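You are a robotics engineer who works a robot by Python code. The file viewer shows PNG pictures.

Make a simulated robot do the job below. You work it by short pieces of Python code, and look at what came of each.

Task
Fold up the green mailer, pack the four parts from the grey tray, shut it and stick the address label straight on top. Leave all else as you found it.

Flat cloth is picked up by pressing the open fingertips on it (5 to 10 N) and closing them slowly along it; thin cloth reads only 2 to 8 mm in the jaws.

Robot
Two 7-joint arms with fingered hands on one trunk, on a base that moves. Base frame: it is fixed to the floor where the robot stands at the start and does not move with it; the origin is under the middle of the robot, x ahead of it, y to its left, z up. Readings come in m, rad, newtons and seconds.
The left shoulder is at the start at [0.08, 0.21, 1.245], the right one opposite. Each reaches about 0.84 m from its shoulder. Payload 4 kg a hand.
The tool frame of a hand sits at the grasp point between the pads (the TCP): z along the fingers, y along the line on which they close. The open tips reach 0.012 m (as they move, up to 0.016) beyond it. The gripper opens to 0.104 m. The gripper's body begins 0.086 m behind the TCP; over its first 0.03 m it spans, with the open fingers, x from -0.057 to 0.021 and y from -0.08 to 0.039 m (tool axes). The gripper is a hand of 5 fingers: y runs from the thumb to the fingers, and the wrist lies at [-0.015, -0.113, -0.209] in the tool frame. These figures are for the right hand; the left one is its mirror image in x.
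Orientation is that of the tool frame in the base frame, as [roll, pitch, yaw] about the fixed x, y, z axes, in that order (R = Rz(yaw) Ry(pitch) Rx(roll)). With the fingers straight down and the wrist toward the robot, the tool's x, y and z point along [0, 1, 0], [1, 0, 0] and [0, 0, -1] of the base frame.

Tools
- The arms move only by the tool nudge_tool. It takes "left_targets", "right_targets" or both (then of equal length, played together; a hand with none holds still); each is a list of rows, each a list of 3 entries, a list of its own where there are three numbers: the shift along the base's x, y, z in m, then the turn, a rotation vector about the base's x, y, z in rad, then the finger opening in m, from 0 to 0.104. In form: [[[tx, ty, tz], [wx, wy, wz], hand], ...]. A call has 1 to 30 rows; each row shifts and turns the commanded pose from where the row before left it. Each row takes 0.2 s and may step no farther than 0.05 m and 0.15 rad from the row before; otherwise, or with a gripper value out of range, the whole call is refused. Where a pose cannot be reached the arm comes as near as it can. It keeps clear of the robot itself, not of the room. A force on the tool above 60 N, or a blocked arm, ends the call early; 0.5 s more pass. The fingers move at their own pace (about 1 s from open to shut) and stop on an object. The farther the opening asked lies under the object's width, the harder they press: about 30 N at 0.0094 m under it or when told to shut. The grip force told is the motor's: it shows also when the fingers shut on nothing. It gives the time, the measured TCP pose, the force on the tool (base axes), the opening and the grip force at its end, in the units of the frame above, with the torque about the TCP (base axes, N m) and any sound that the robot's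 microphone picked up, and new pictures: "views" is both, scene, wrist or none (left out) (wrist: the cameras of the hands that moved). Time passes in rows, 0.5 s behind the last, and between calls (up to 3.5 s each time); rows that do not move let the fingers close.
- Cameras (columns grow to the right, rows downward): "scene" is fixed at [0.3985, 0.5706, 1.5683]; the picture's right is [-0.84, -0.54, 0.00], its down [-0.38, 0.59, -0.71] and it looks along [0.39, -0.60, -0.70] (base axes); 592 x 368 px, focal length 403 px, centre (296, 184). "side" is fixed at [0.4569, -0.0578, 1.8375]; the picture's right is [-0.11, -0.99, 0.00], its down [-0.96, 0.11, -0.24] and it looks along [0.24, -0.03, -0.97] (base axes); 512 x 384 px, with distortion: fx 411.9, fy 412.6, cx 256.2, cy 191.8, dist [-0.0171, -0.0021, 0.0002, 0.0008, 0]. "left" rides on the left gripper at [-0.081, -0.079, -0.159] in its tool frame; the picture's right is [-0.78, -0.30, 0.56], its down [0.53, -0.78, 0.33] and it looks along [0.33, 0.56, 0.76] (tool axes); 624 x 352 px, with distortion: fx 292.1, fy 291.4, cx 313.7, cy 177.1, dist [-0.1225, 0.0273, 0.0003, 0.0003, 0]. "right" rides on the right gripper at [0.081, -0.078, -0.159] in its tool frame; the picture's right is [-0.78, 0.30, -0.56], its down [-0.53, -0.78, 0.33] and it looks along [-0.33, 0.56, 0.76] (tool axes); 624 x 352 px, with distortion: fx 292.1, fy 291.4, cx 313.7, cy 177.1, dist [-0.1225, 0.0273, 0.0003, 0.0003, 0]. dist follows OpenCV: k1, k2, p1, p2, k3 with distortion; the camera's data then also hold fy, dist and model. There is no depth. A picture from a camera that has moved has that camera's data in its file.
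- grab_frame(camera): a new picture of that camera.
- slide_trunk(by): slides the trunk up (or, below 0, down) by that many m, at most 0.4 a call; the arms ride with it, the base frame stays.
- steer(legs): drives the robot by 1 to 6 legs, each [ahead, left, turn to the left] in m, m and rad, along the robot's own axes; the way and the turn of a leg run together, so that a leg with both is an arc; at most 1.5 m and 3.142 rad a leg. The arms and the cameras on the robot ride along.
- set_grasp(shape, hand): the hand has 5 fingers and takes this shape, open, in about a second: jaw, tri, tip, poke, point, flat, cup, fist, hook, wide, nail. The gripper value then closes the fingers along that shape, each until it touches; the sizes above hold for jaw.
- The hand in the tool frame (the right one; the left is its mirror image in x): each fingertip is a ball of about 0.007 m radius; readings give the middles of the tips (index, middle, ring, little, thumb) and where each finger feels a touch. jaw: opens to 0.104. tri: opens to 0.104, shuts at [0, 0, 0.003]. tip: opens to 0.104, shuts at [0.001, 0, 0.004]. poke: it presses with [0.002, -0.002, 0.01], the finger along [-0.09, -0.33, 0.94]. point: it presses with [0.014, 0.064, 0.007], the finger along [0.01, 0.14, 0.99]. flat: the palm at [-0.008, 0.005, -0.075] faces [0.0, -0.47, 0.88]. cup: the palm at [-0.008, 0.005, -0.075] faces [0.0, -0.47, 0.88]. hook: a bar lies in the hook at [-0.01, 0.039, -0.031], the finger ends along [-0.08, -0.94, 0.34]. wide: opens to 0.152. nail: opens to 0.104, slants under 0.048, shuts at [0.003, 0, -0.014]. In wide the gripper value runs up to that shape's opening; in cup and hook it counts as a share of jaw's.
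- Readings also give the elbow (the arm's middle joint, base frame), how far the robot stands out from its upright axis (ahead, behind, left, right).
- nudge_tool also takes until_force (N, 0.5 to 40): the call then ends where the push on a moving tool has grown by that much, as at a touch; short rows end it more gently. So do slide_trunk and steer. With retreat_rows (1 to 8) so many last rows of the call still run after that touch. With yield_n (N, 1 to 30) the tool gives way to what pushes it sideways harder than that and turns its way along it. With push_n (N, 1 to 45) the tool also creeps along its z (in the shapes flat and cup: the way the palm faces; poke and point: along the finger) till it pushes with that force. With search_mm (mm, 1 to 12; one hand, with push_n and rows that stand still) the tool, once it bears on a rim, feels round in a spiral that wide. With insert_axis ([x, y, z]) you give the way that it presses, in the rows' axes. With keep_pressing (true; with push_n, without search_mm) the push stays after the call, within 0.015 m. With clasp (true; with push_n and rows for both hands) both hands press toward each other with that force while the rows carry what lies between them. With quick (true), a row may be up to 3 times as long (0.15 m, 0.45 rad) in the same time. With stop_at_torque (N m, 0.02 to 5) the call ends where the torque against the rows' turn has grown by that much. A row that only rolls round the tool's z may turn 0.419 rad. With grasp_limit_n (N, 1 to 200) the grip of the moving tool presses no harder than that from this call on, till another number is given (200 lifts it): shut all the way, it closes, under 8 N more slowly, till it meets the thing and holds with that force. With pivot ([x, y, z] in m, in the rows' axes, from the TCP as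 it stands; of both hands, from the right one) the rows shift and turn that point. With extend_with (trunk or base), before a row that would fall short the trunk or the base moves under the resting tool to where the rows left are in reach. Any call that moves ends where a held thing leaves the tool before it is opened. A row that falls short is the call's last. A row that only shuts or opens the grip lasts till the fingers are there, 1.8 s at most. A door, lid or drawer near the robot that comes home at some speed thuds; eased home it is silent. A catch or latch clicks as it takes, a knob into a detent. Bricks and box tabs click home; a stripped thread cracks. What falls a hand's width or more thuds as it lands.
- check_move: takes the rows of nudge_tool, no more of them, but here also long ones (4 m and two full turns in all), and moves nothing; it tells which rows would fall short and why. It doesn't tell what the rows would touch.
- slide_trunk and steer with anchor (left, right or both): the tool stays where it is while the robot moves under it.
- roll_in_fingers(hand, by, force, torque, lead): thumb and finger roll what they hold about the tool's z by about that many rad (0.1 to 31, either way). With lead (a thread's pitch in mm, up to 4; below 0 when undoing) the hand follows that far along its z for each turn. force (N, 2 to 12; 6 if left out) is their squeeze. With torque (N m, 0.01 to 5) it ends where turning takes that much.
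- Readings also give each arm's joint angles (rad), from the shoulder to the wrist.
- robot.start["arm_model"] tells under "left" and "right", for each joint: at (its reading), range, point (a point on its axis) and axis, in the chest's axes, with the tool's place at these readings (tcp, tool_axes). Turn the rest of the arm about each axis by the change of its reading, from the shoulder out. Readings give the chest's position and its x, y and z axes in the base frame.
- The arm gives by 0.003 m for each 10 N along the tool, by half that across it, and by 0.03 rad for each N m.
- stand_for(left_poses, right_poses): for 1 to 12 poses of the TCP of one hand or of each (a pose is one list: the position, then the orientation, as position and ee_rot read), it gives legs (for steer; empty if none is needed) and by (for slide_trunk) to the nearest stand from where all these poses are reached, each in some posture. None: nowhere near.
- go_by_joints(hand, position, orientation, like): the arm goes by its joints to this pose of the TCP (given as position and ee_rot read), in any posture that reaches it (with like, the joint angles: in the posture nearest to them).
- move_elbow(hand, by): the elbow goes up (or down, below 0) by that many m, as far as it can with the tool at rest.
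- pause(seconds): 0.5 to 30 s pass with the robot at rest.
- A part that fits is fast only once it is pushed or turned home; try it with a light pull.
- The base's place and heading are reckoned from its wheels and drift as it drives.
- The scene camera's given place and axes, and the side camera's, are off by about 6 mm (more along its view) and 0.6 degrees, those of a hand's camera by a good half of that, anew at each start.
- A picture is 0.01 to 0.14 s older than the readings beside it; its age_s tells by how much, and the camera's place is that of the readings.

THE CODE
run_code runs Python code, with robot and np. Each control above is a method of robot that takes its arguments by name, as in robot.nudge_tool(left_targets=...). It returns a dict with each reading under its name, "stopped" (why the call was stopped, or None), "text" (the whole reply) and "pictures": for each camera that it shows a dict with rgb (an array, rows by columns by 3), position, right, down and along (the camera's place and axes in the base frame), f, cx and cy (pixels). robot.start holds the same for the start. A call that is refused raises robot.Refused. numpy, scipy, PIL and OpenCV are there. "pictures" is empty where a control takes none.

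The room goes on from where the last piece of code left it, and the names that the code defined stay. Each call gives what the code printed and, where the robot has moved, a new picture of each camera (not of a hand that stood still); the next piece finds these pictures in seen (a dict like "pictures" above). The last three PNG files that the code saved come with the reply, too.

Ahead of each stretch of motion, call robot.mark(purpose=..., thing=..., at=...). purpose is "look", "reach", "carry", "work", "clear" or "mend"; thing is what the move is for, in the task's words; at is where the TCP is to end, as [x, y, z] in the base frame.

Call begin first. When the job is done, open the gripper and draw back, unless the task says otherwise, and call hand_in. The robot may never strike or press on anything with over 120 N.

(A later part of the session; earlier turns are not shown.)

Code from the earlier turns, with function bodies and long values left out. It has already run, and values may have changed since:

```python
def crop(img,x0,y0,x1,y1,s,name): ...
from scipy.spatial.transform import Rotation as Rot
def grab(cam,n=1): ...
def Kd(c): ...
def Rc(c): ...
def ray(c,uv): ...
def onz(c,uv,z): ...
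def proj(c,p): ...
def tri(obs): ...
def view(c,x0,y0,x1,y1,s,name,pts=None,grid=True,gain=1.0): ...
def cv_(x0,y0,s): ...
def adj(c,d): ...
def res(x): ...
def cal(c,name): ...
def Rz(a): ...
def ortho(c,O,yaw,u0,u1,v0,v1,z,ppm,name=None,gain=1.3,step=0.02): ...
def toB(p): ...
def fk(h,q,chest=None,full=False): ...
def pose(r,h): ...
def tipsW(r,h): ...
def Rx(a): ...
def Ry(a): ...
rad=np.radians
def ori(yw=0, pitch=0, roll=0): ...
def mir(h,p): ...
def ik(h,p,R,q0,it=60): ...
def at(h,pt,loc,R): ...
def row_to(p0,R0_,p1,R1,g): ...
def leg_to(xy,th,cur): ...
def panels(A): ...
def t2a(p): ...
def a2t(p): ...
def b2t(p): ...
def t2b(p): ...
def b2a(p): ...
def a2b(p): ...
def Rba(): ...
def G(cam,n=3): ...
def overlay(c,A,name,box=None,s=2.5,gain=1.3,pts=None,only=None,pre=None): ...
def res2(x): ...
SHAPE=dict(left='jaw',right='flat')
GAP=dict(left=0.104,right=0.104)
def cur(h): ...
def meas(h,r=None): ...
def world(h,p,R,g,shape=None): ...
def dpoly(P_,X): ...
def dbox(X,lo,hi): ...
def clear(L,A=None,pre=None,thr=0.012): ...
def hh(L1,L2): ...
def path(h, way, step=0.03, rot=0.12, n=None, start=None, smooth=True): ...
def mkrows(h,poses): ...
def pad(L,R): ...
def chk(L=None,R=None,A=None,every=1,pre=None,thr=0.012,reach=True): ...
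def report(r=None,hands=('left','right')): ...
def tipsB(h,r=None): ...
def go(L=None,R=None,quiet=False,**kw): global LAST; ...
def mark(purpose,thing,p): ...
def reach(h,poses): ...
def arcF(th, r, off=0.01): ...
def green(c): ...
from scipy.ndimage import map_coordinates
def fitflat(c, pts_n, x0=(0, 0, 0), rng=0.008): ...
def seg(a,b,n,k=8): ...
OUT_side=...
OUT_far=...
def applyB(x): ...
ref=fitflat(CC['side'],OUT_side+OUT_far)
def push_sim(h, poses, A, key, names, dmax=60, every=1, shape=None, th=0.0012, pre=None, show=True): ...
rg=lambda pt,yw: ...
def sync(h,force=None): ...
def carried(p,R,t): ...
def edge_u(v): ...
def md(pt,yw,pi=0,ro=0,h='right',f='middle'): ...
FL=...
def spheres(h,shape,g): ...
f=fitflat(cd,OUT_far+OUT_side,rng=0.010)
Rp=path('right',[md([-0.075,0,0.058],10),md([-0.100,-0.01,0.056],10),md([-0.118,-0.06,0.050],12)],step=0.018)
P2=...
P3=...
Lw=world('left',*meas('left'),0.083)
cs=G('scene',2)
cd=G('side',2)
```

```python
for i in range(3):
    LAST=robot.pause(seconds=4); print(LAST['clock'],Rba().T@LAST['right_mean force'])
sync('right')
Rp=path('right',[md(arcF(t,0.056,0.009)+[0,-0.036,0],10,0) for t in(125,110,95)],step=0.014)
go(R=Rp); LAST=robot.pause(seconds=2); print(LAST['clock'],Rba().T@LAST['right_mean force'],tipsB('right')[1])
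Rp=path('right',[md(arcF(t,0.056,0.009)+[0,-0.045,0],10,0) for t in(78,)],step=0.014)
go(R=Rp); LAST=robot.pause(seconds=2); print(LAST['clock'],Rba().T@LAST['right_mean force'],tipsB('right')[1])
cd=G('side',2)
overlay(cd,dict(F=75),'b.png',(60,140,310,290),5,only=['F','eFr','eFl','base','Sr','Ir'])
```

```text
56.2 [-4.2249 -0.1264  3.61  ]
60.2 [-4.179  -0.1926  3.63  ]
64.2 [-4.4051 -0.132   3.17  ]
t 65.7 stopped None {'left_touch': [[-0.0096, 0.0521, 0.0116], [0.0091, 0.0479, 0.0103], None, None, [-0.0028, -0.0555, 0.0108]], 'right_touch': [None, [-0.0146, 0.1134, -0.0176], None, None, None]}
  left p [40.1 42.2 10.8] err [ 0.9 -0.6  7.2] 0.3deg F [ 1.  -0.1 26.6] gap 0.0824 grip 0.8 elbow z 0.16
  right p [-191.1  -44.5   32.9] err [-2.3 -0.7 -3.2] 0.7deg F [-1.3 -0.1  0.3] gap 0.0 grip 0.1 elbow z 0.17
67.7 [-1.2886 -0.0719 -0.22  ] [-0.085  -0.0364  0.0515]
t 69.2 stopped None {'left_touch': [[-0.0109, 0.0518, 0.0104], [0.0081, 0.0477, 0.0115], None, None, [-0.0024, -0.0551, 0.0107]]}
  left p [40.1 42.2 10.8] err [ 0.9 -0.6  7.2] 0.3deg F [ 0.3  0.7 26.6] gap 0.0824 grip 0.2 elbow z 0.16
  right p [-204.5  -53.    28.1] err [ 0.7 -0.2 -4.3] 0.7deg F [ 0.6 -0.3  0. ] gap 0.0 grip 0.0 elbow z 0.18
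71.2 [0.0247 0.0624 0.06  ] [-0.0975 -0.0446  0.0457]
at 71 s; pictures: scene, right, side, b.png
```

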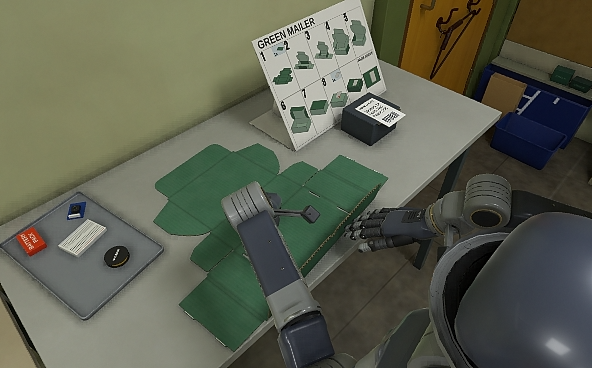

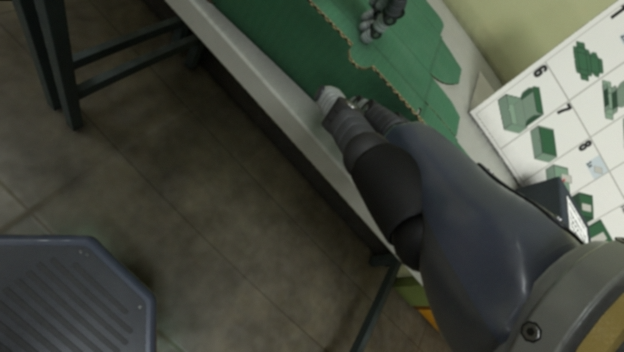

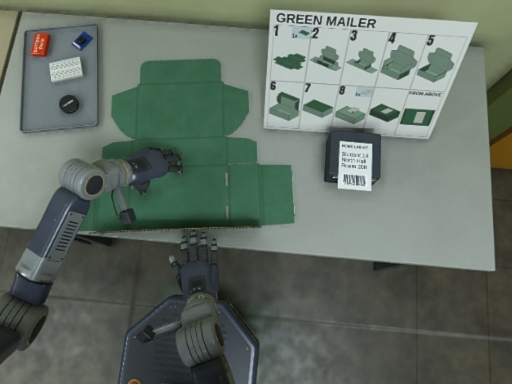

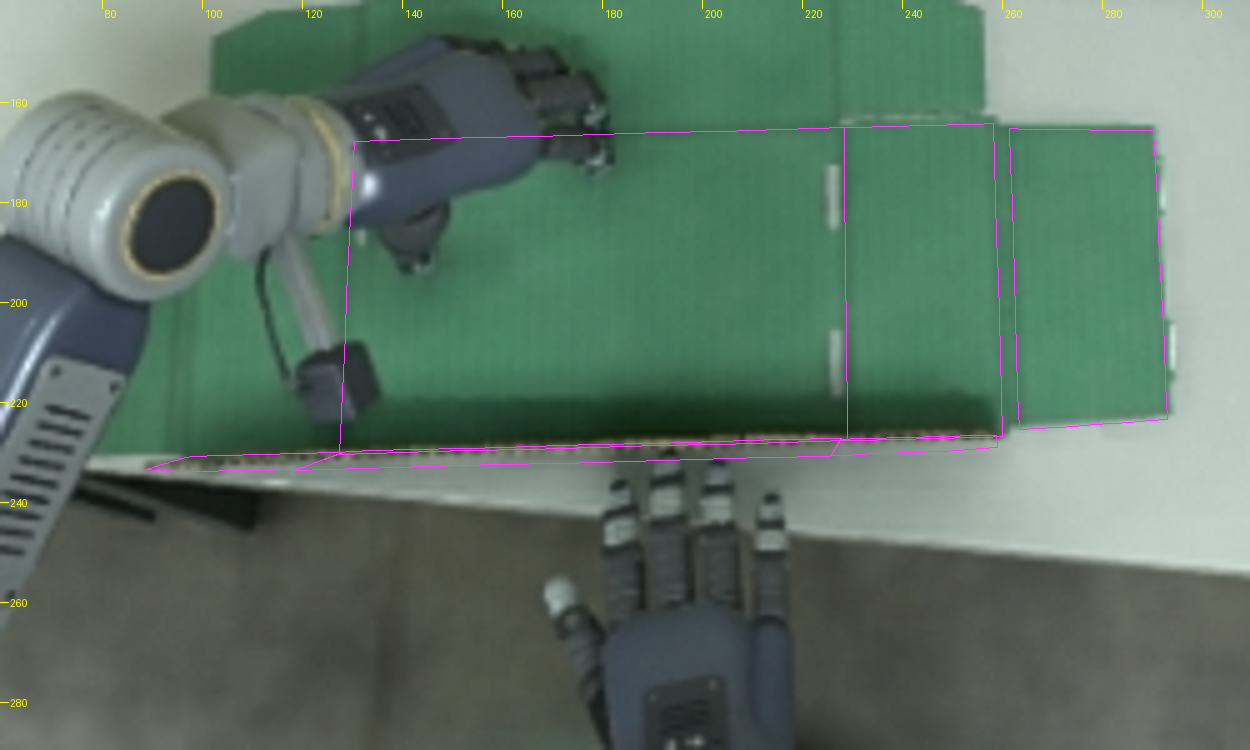

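```python
def frames(A):
    g=lambda k:rad(A.get(k,0.))
    def H(p,ax,a):
        R=Rot.from_rotvec(np.array(ax,float)*a).as_matrix(); p=np.array([p[0],p[1],-.0015]); M=np.eye(4);M[:3,:3]=R;M[:3,3]=p-R@p; return M
    o={'base':np.eye(4)}; o['F']=H((-.079,0),(0,1,0),g('F')); o['B']=H((.079,0),(0,-1,0),g('B')); o['L']=o['B']@H((.154,0),(0,-1,0),g('L')); o['T']=o['L']@H((.308,0),(0,-1,0),g('T'))
    for s,n in((1,'l'),(-1,'r')):
        o['eF'+n]=o['F']@H((0,s*.12),(s,0,0),g('eF'+n)); o['eB'+n]=o['B']@H((0,s*.12),(s,0,0),g('eB'+n)); o['D'+n]=o['L']@H((0,s*.111),(s,0,0),g('D'+n))
        o['S'+n]=H((0,s*.123),(s,0,0),g('S'+n)); o['P'+n]=o['S'+n]@H((0,s*.198),(s,0,0),g('I'+n)/2); o['I'+n]=o['P'+n]@H((0,s*.206),(s,0,0),g('I'+n)/2)
    return o
def onpanel(A,n,uv,off=0.):  # point given in flat coordinates, `off` behind the outer face
    M=frames(A)[n]; return M[:3,:3]@np.array([uv[0],uv[1],-0.0025-off])+M[:3,3]
def place(h,A,n,uv,R,loc,g=0.104,shape=None,press=0.0,names=None):
    PP=panels(A)
    for off in np.arange(0.05,-0.02,-0.0005):
        p=at(h,onpanel(A,n,uv,off),loc,R); L=world(h,p,R,g,shape)
        if min((dpoly(PP[k],L[:,:3])-L[:,3]).min() for k in(names or[n]))<0.0025: break
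    return (at(h,onpanel(A,n,uv,off-press),loc,R),R,g)
cd=G('side'); f=fitflat(cd,OUT_far+OUT_side,rng=0.010); print(f); applyB(f[0]-ref[0])
sync('right')
way=[md([-0.108,-0.10,0.04],6),md([-0.106,-0.168,0.034],5)]
ear=[(0,82,5,0.0),(15,86,12,0),(30,88,25,0),(50,88,45,0),(70,86,62,0.2),(90,82,78,0.6),(110,77,90,1),(125,74,97,1),(136,72,100,1)]
for ph,F_,yw,w in ear:
    loc=(1-w)*np.array(FL['middle'])+w*np.array(FL['index'])
    way.append(place('right',dict(F=F_,eFr=ph),'eFr',(-0.079-0.032,-0.12-0.054),ori(yw,4),loc))
Rp=path('right',way,step=0.025,rot=0.13)
push_sim('right',Rp,dict(F=82),'eFr',['eFr']); print(reach('right',Rp),hh(world('left',*meas('left'),0.083),world('right',*Rp[-1])))
print(clear(world('right',*Rp[-1]),dict(F=72,eFr=136),thr=0.02))
```

```text
(array([0.0008, 0.0006, 0.0076]), 61, 0.5193003653517368)
0 eFr 0.0 {} {}
1 eFr 0.0 {} {}
2 eFr 0.0 {} {}
3 eFr 0.0 {} {}
4 eFr 0.0 {'middle': 8} {}
5 eFr 4.0 {'index': 11, 'middle': 0, 'ring': 6} {}
6 eFr 18.0 {'index': 8, 'middle': 0, 'ring': 8} {}
7 eFr 28.0 {'index': 7, 'middle': 0, 'ring': 9} {}
8 eFr 37.0 {'index': 7, 'middle': 0, 'ring': 11} {}
9 eFr 44.0 {'index': 6, 'middle': 0, 'ring': 11} {}
10 eFr 51.0 {'index': 7, 'middle': 0, 'ring': 11} {}
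11 eFr 58.0 {'index': 6, 'middle': 0, 'ring': 11} {}
12 eFr 66.0 {'index': 6, 'middle': 0} {}
13 eFr 74.0 {'index': 6, 'middle': 0} {}
14 eFr 83.0 {'index': 5, 'middle': 0} {}
15 eFr 93.0 {'index': 5, 'middle': 0} {}
16 eFr 105.0 {'index': 2, 'middle': 0} {}
17 eFr 119.0 {'index': 0, 'middle': 0} {}
18 eFr 140.0 {'index': 0, 'middle': 6, 'thumb': 10} {}
['every row is in reach'] index-ring 78
{'F': 'thumb 18', 'eFr': 'index 2'}
at 71 s; pictures: scene, side
```

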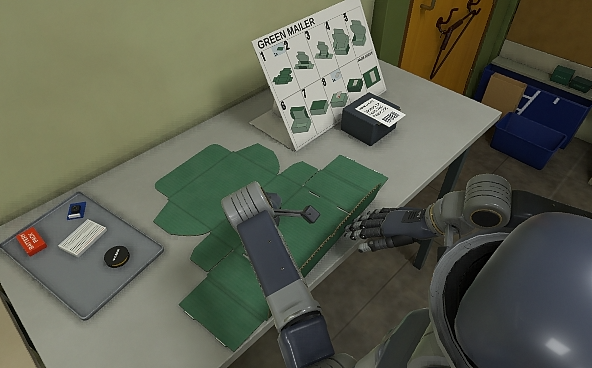

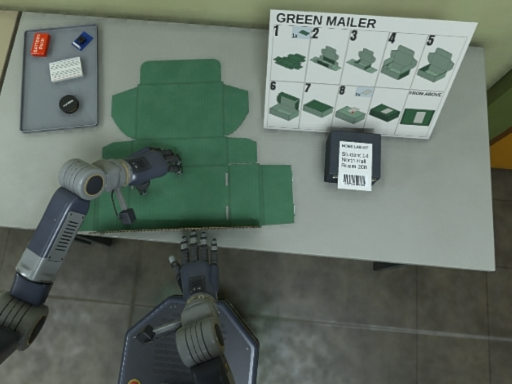

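```python
Ra_=path('right',way[:2],step=0.03)
Rb_=path('right',way[2:],step=0.013,rot=0.13,start=Ra_[-1])
mark('work','green mailer',Rb_[-1][0])
go(R=Ra_+Rb_+[Rb_[-1]]*3); print(tipsB('right'))
cs=G('scene',2);cd=G('side',2); A=dict(F=74,eFr=135)
overlay(cs,A,'a.png',(260,130,440,300),7,only=['F','eFr','base'])
overlay(cd,A,'b.png',(160,140,310,270),8,only=['F','eFr','base'])
```

```text
t 76.8 stopped None {'left_mean force': [-0.11, 0.28, 27.22], 'left_touch': [[-0.0104, 0.0522, 0.0111], [0.008, 0.0477, 0.0114], None, None, [-0.0021, -0.055, 0.01]], 'right_mean force': [-0.1, -0.91, 0.04], 'right_touch': [[0.0162, 0.1035, -0.0232], None, None, None, None]}
  left p [41.  40.7 11.5] err [ 2.6 -1.9  7.9] 0.3deg F [ 0.4  0.2 27.8] gap 0.0824 grip 0.5 elbow z 0.16
  right p [ -19.1 -175.2   12.9] err [0.6 1.2 0.1] 0.2deg F [ 0.5 -0.8  0.3] gap 0.0956 grip 0.1 elbow z 0.22
[[-0.0458 -0.0839  0.0446]
 [-0.0263 -0.0705  0.0408]
 [-0.003  -0.0739  0.0439]
 [ 0.0214 -0.0934  0.0538]
 [-0.0689 -0.1297  0.0631]]
at 77 s; pictures: scene, right, side, a.png, b.png
```

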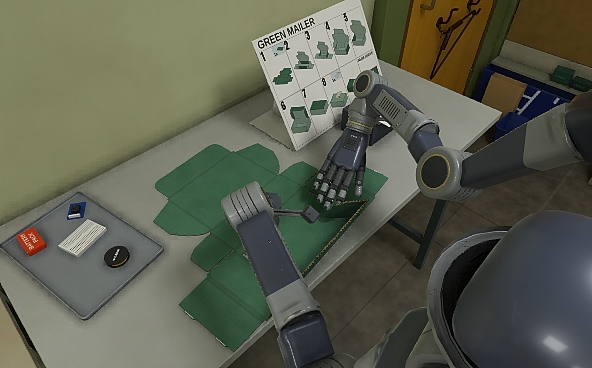

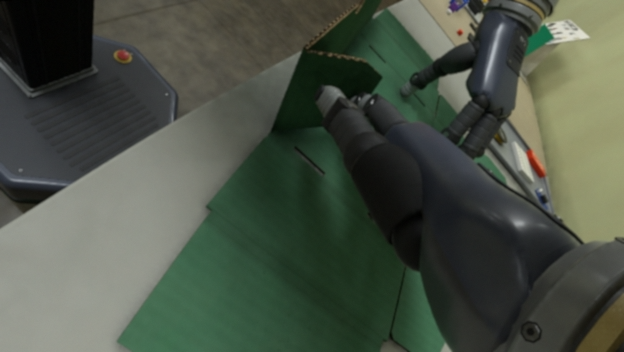

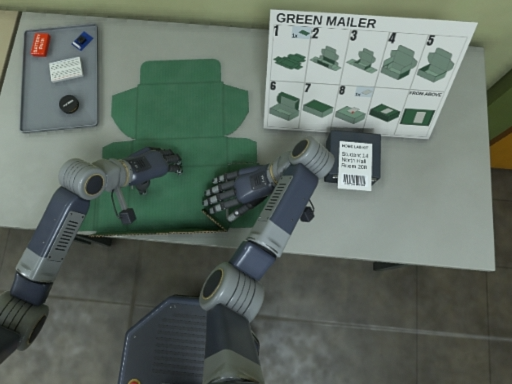

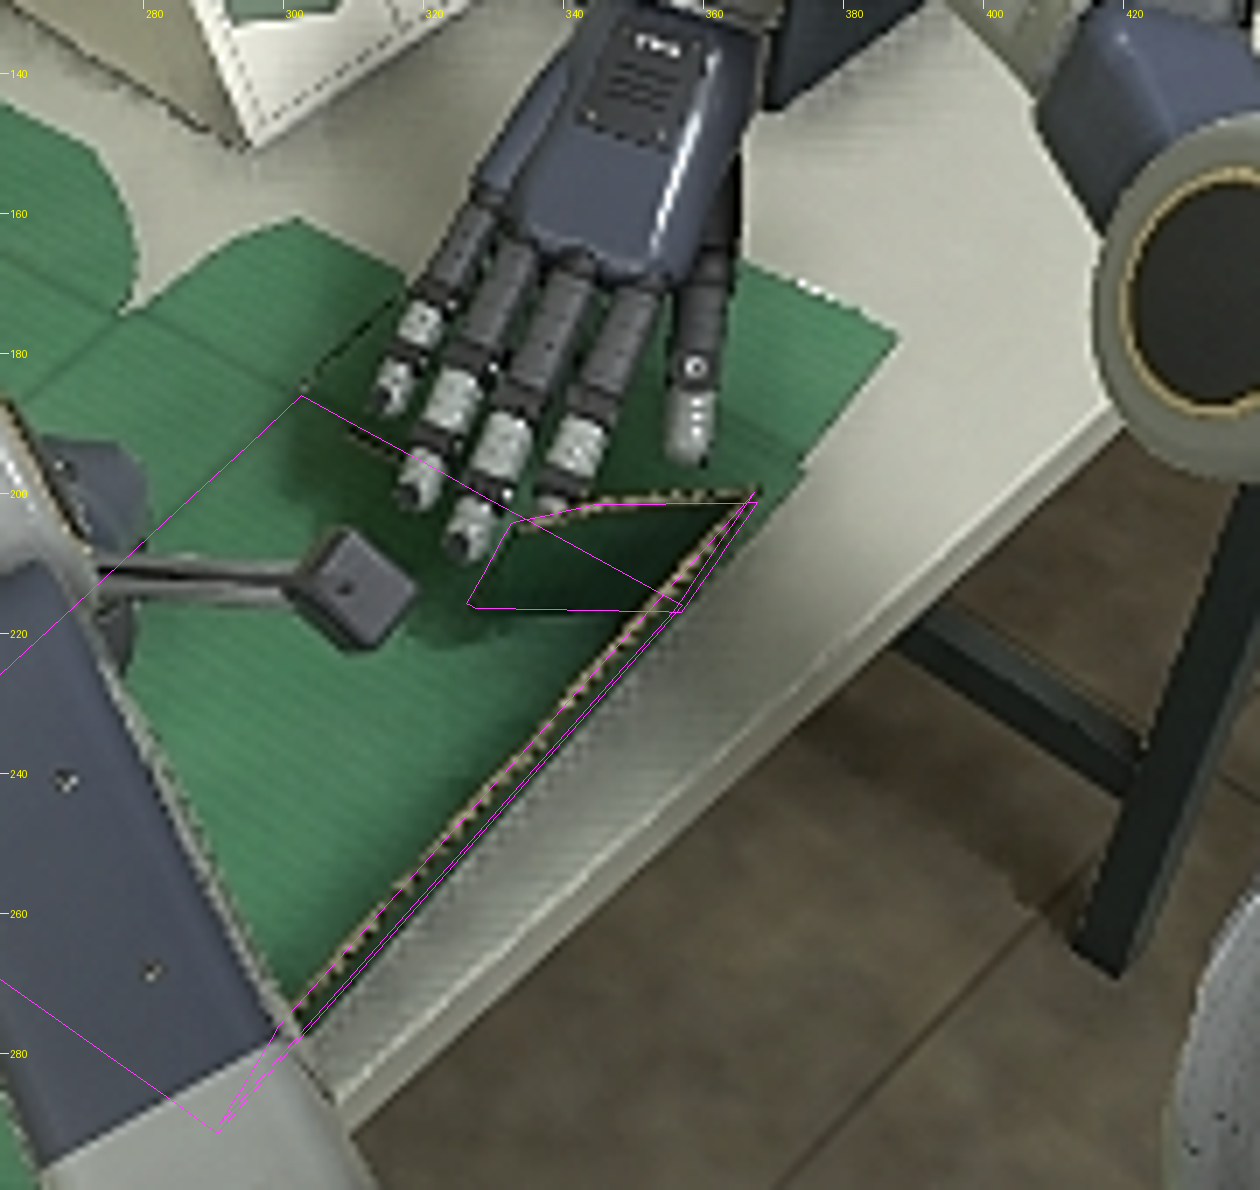

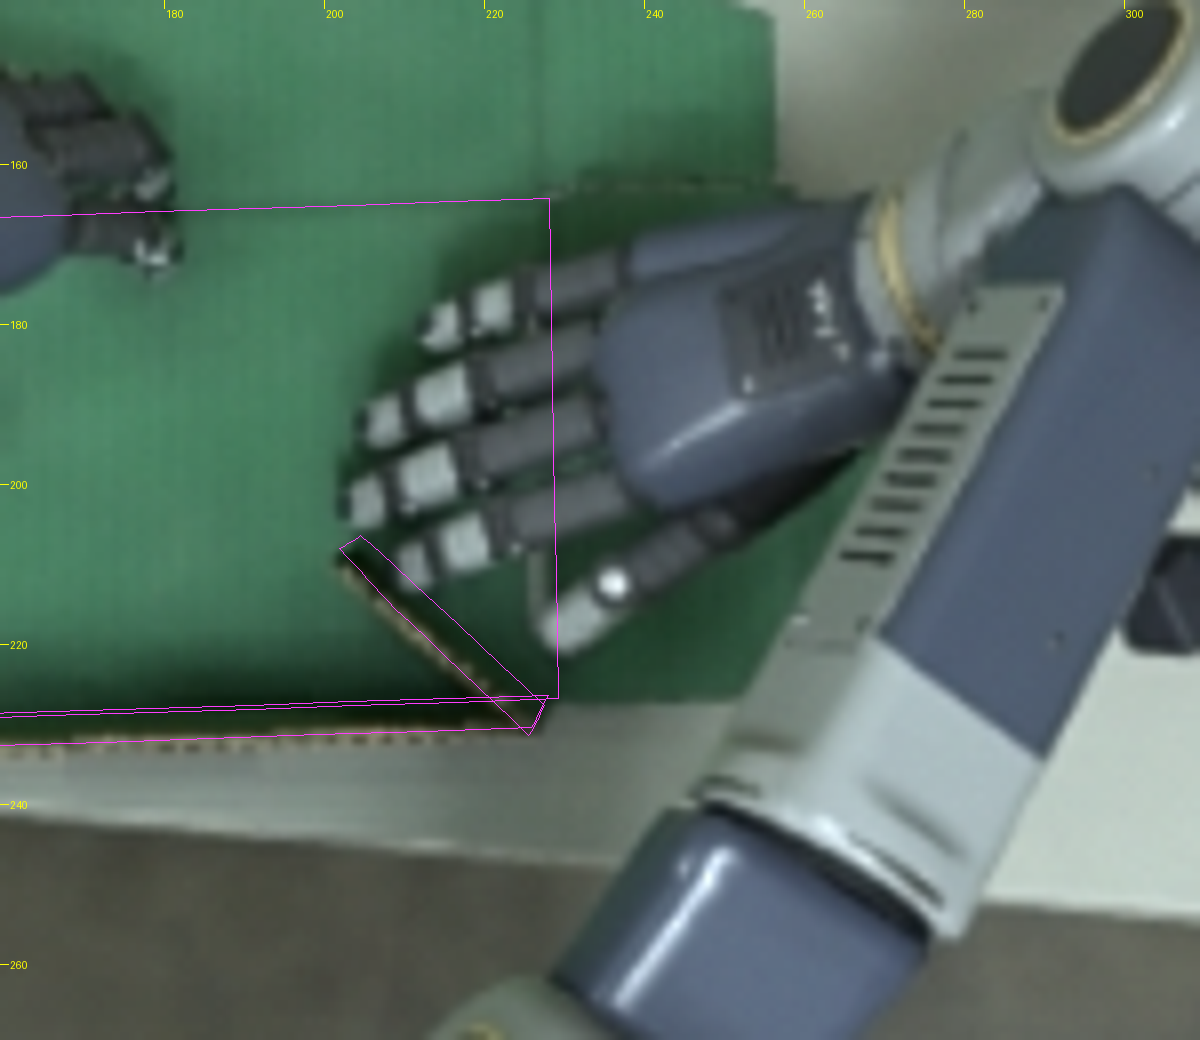

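```python
way=[place('right',dict(F=F_,eFr=ph),'eFr',(-0.079-0.032,-0.12-0.056),ori(yw,4),FL['index']) for ph,F_,yw in((142,71,103),(150,69,107))]
Rp=path('right',way,step=0.004); print([clear(world('right',*Rp[-1]),dict(F=69,eFr=150),thr=0.02)])
mark('work','green mailer',Rp[-1][0])
go(R=Rp,until_force=2.5)
for i in range(2):
    LAST=robot.pause(seconds=2); print(LAST['clock'],Rba().T@LAST['right_mean force'])
cd=G('side',2); A=dict(F=70,eFr=145)
overlay(cd,A,'b.png',(160,140,310,270),8,only=['F','eFr','base'])
```

```text
[{'F': 'thumb 13', 'eFr': 'index 2'}]
t 78.2 stopped None {'left_touch': [[-0.0101, 0.0517, 0.0106], [0.0077, 0.048, 0.0102], None, None, [-0.002, -0.0545, 0.0099]], 'right_touch': [[0.0169, 0.1022, -0.0217], None, None, None, None]}
  left p [41.  40.7 11.5] err [ 2.6 -1.9  7.9] 0.3deg F [ 0.1  0.7 28. ] gap 0.0824 grip 0.7 elbow z 0.16
  right p [ -16.3 -160.8   11.6] err [2.9 0.3 0.2] 0.5deg F [-0.  -0.8 -0.2] gap 0.0956 grip 0.1 elbow z 0.22
80.2 [ 0.3202 -0.3656 -0.12  ]
82.2 [ 0.4609 -0.244   0.48  ]
at 82 s; pictures: scene, right, side, b.png
```

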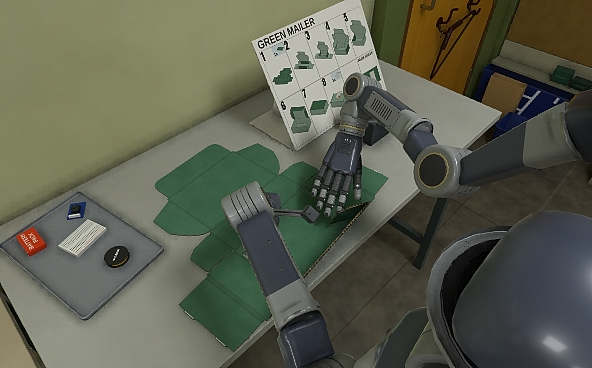

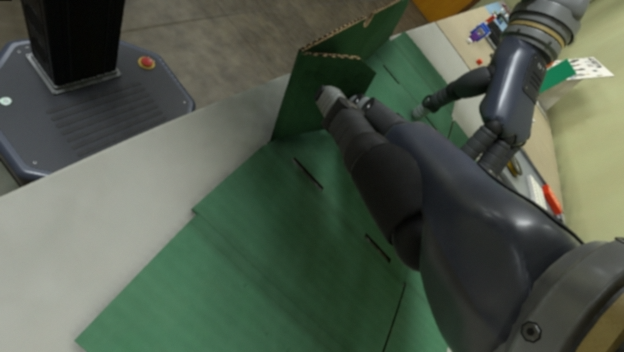

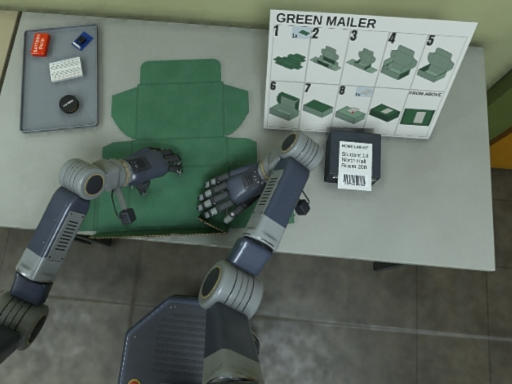

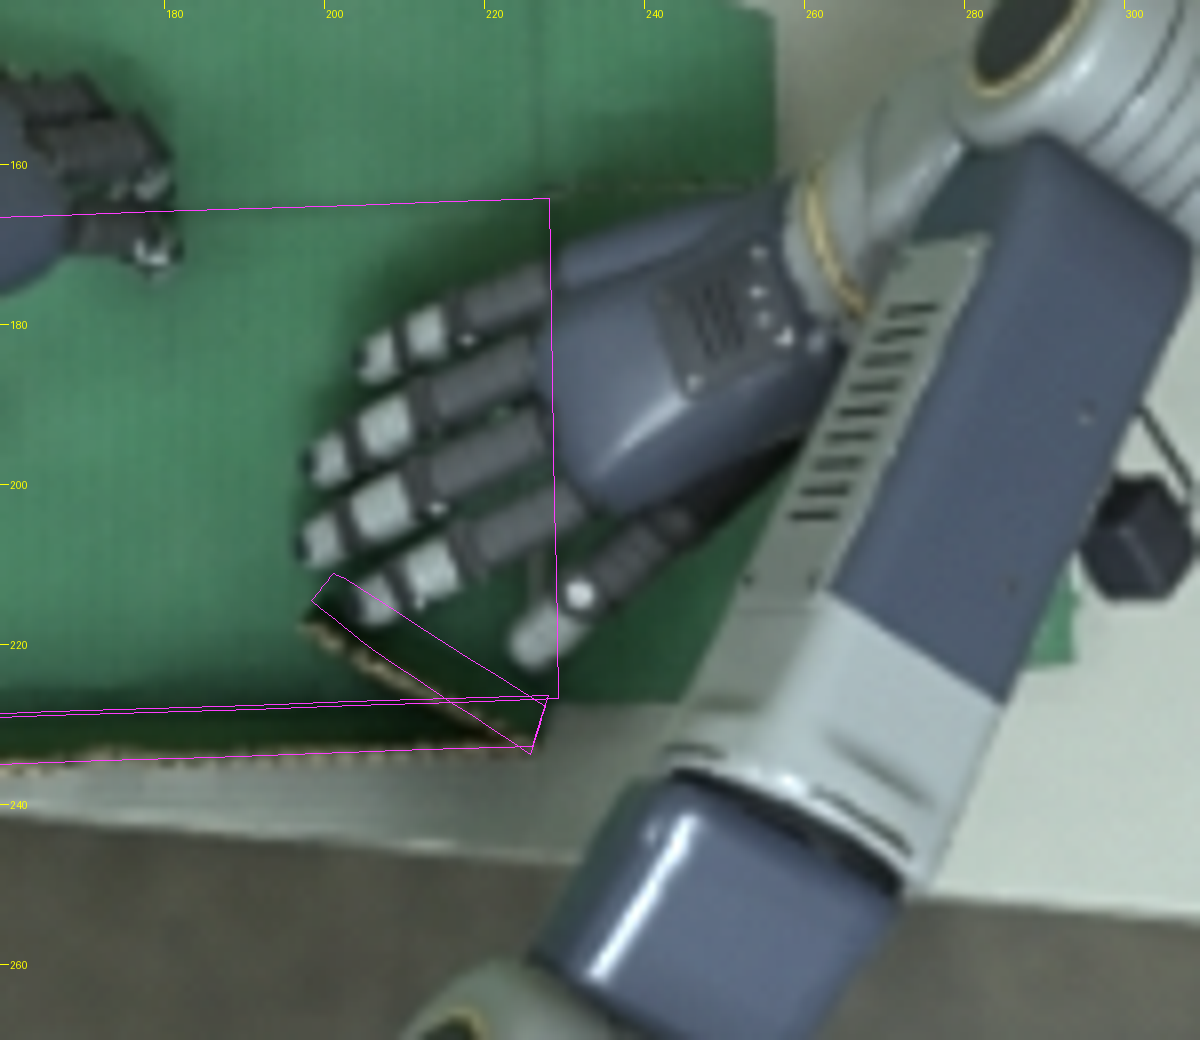

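```python
Rp=path('right',[md([-0.025,-0.09,0.042],100,4,f='index'),md([-0.025,-0.135,0.046],92,4,f='index'),md([-0.03,-0.16,0.06],84,4,f='index')],step=0.022)
mark('clear','green mailer',Rp[-1][0])
go(R=Rp)
cd=G('side',2);cr=G('right',2); A=dict(F=76,eFr=90)
overlay(cd,A,'b.png',(160,140,310,270),8,only=['F','eFr','base'])
overlay(cr,A,'a.png',only=['F','eFr','base'])
```

```text
t 83.9 stopped None {'left_touch': [[-0.0097, 0.0524, 0.0109], [0.0077, 0.0477, 0.0111], None, None, [-0.0022, -0.0555, 0.0106]]}
  left p [41.  40.8 11.5] err [ 2.6 -1.8  7.9] 0.3deg F [-0.5 -0.  25.9] gap 0.0824 grip 0.7 elbow z 0.16
  right p [ -26.3 -252.2   30.3] err [ 1.5  1.7 -0.2] 0.4deg F [ 0.8 -0.3 -0.2] gap 0.0 grip 0.1 elbow z 0.22
at 84 s; pictures: scene, right, side, b.png, a.png
```

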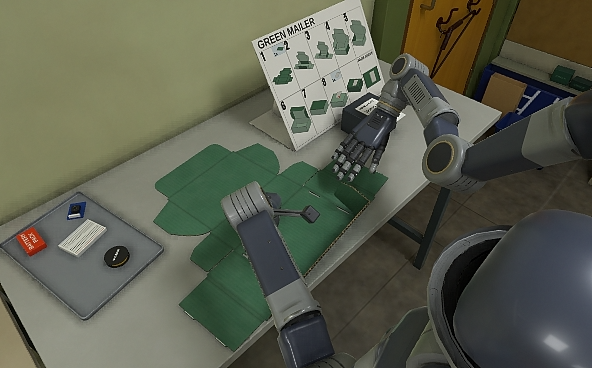

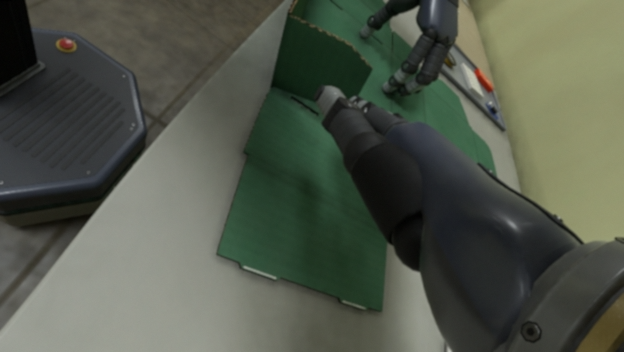

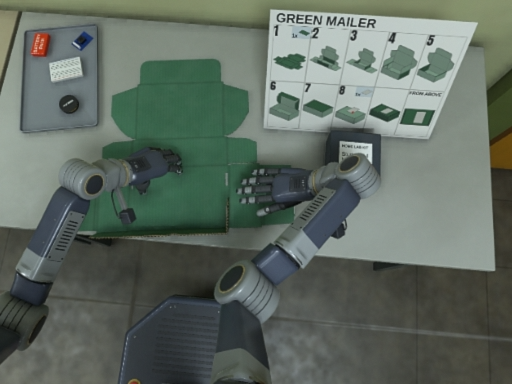

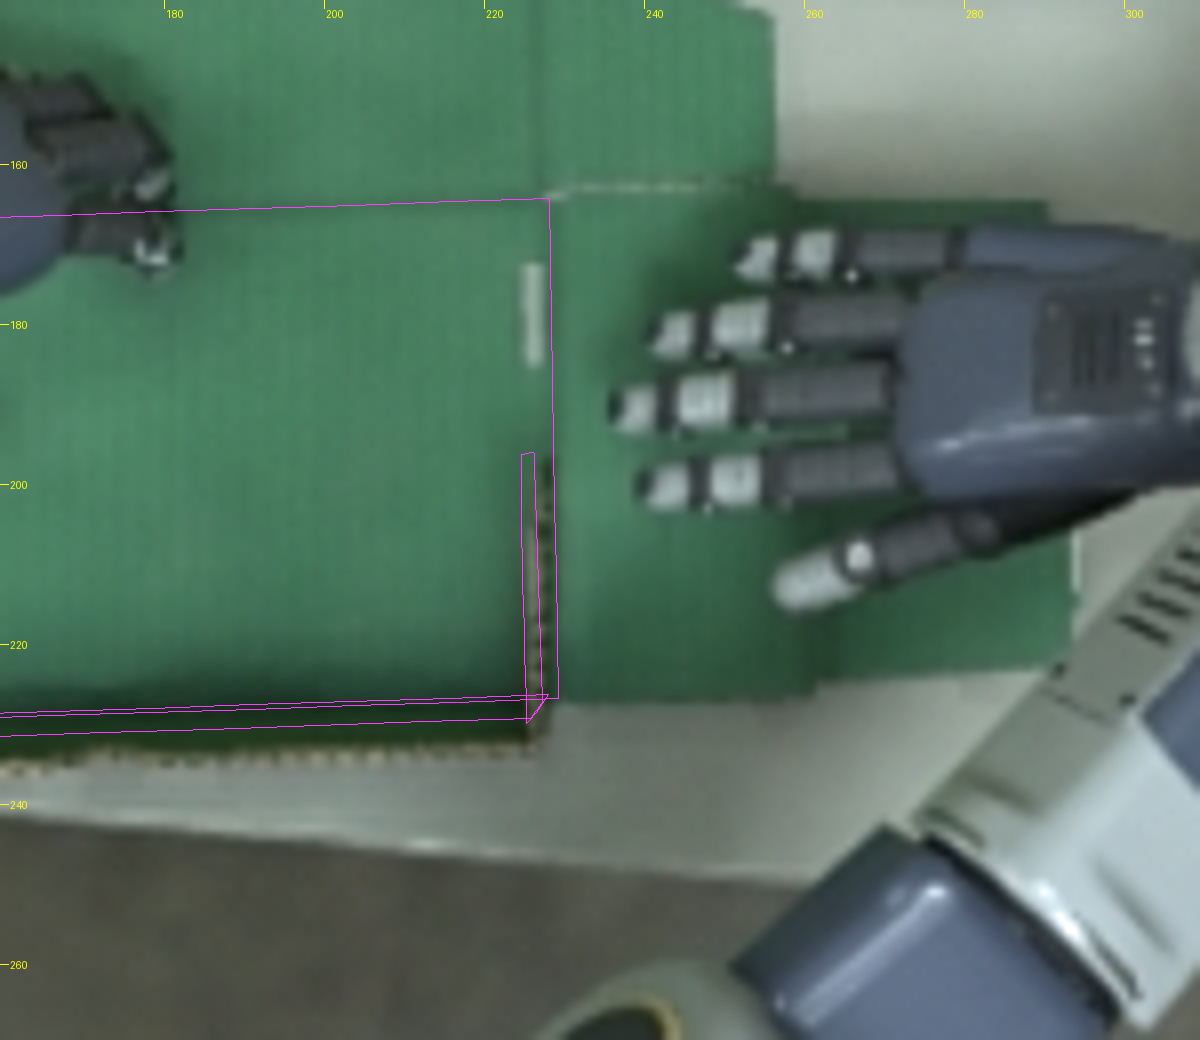

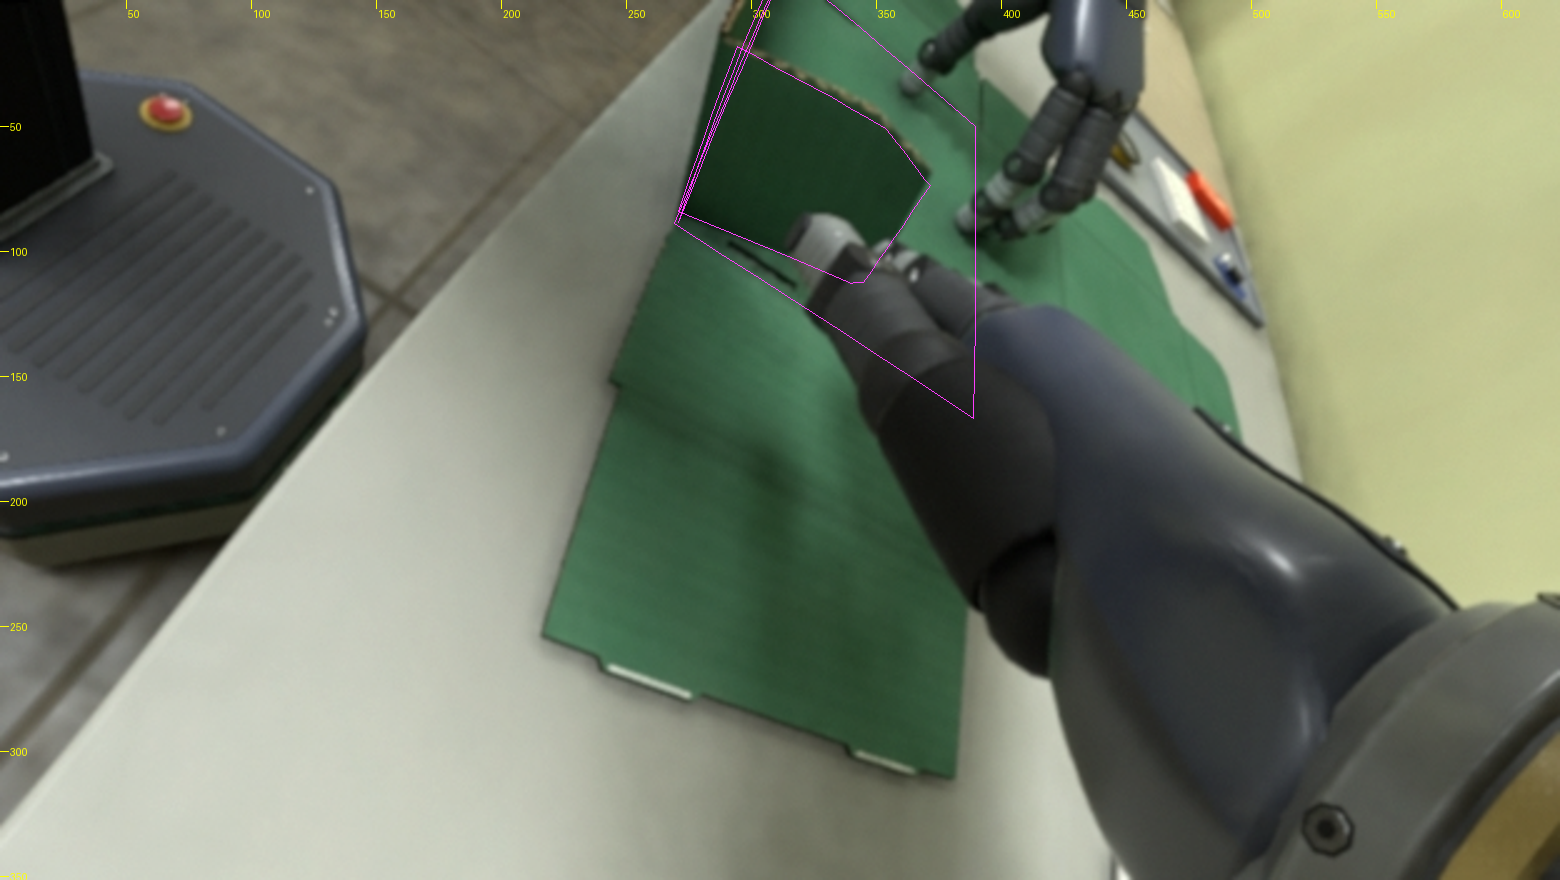

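```python
def edge_angle(c,A,key,n,a,b,rng):
    # angle at which the brown cut edge a-b of panel n fits the picture best
    im=c['rgb'].astype(float); br=im[...,0]-0.62*im[...,1]; sc=[]
    for t in rng:
        A=dict(A);A[key]=t; P_=[onpanel(A,n,np.array(a)/1000+(np.array(b)-np.array(a))/1000*s,-0.0012) for s in np.linspace(0,1,30)]
        uv=proj(c,b2t(np.array(P_))); sc.append(map_coordinates(br,[uv[:,1],uv[:,0]],order=3).mean())
    return rng[int(np.argmax(sc))],np.array(sc)
for i in range(3):
    cd=G('side',3); F_,s=edge_angle(cd,{},'F','F',(-154,-110),(-154,60),np.arange(58,80,0.5))
    e_,s2=edge_angle(cd,dict(F=F_),'eFr','eFr',(-150,-140),(-148,-172),np.arange(70,100,0.5))
    print(LAST['clock'],F_,e_)
    if i<2: LAST=robot.pause(seconds=10)
overlay(cd,dict(F=F_,eFr=e_),'b.png',(160,140,310,270),8,only=['F','eFr','base'])
```

```text
83.9 67.5 87.5
93.9 68.0 87.0
103.9 68.0 87.5
at 104 s; pictures: scene, side, b.png
```

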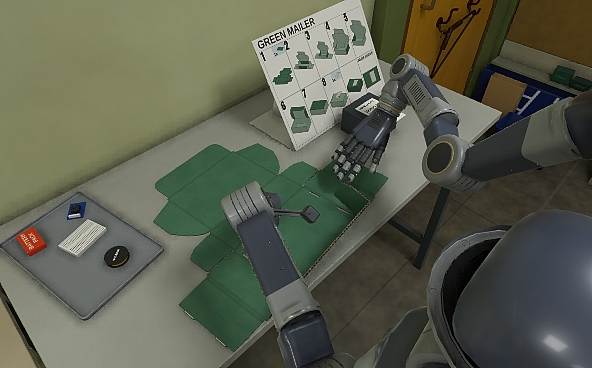

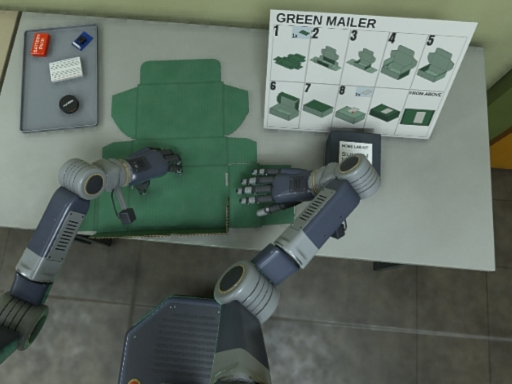

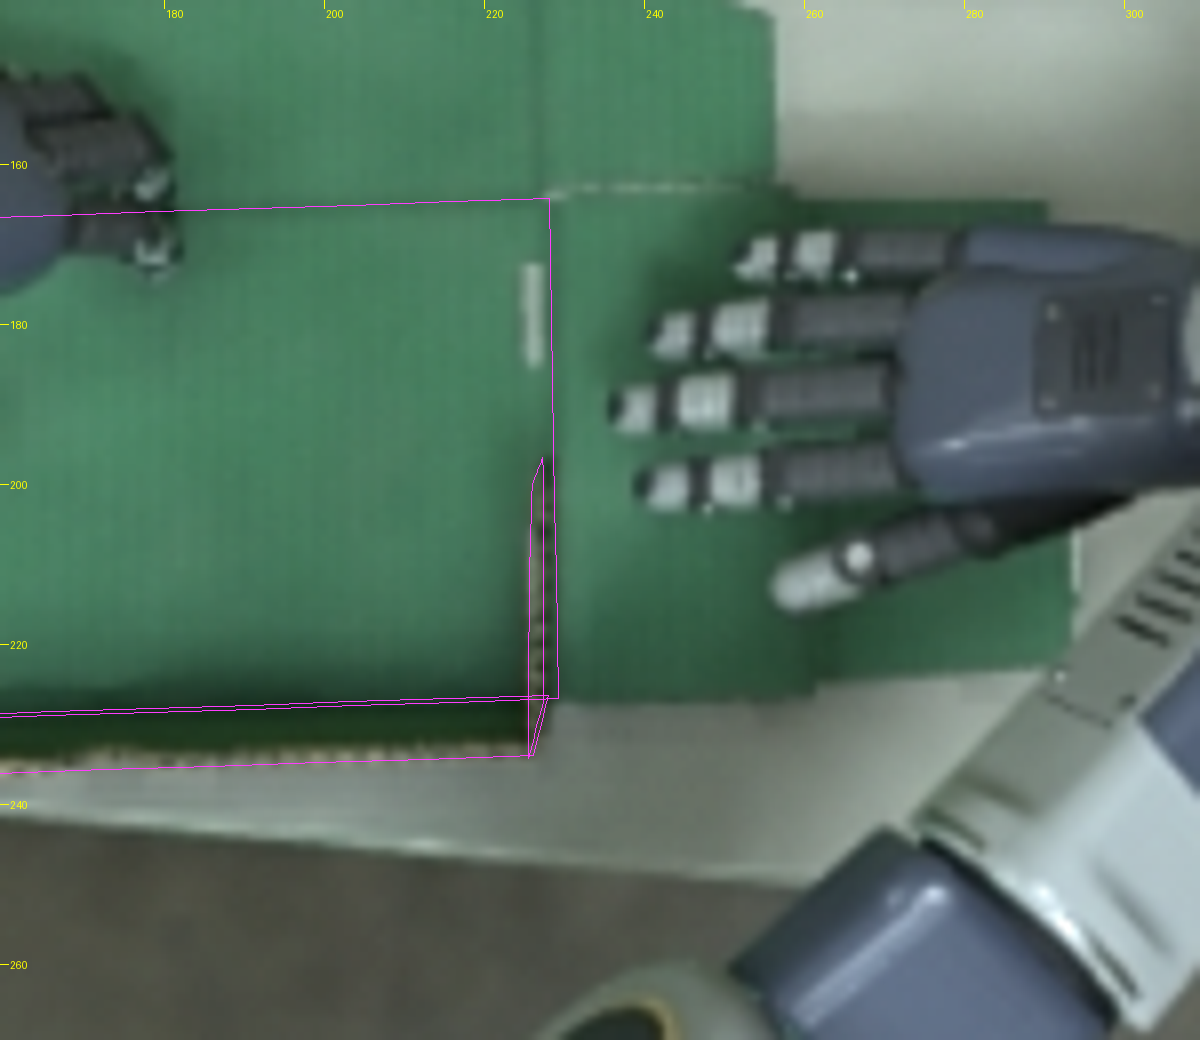

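```python
ANG=dict(F=68,eFr=87)
sync('left'); sync('right')
p,R=cur('left')
Lp=path('left',[(p+[0,0.003,0.03],R),([-0.01,0.12,0.085],ori(-45),0.1),([-0.12,0.205,0.115],ori(-25),0.104),([-0.205,0.215,0.085],ori(-12,3),0.104)],step=0.03)
Rp=path('right',[md([-0.025,-0.165,0.105],70,2,f='index'),([-0.06,-0.14,0.115],ori(45)),([-0.075,-0.06,0.118],ori(20)),([-0.075,0.0,0.115],ori(5,-2))],n=len(Lp))
print(len(Lp)); chk(Lp,Rp,ANG,every=2,thr=0.025)
```

```text
13
0 L {'table': 'thumb 19', 'base': 'thumb 17', 'B': 'middle 18'} R {} index-middle 147
2 L {} R {} index-middle 164
4 L {} R {} index-index 161
6 L {} R {} index-index 160
8 L {} R {} index-thumb 162
10 L {} R {} cam-cam 131
12 L {} R {} cam-cam 130
['every row is in reach']
at 104 s; pictures: scene, side
```

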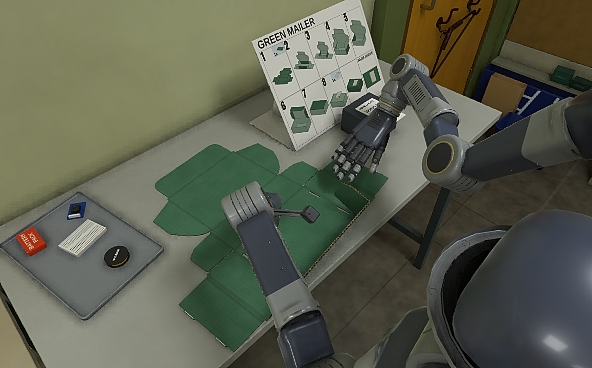

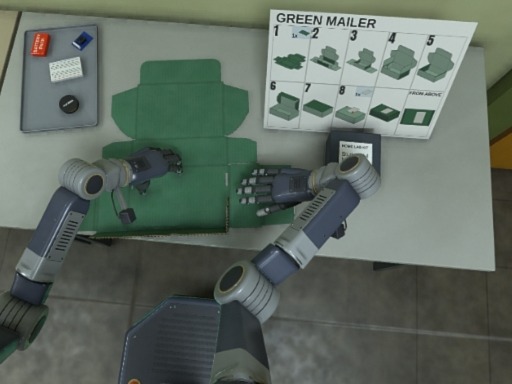

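```python
def shape(h,s):
    global LAST
    LAST=robot.set_grasp(shape=s,hand=h); SHAPE[h]=s; GAP[h]=0.104
mark('reach','green mailer',Rp[-1][0])
go(Lp,Rp)
shape('right','jaw'); shape('left','flat'); report(); print(np.array(LAST['left_fingertips']))
cd=G('side'); f=fitflat(cd,OUT_far+OUT_side,rng=0.010); print(f); applyB(f[0]-ref[0])
overlay(cd,ANG,'b.png',(20,100,310,300),5)
cr=G('right',2); overlay(cr,ANG,'a.png')
```

```text
t 107.8 stopped None {}
  left p [-212.9  219.7   77.4] err [-7.9  4.7 -7.6] 1.4deg F [ 0.4  0.  -1. ] gap 0.0972 grip 0.1 elbow z 0.26
  right p [-78.5  -1.8 115.8] err [-3.5 -1.8  0.8] 0.4deg F [ 0.2 -0.3 -0.3] gap 0.0 grip 0.0 elbow z 0.14
t 110.4 stopped None {}
  left p [-213.   219.6   77.4] err [-8.   4.6 -7.6] 1.4deg F [-0.6 -0.2  0.2] gap 0.0001 grip 0.2 elbow z 0.26
  right p [-78.4  -1.7 115.8] err [-3.4 -1.7  0.8] 0.4deg F [-0.6  0.2  0.7] gap 0.0993 grip 0.0 elbow z 0.14
[[-0.0108  0.093  -0.0192]
 [ 0.0101  0.1053 -0.0171]
 [ 0.0329  0.0929 -0.019 ]
 [ 0.0537  0.0725 -0.0329]
 [-0.0472  0.0519 -0.0448]]
(array([-0.0004,  0.001 ,  0.0006]), 80, 0.5572166698196461)
at 110 s; pictures: scene, right, left, side, b.png, a.png
```

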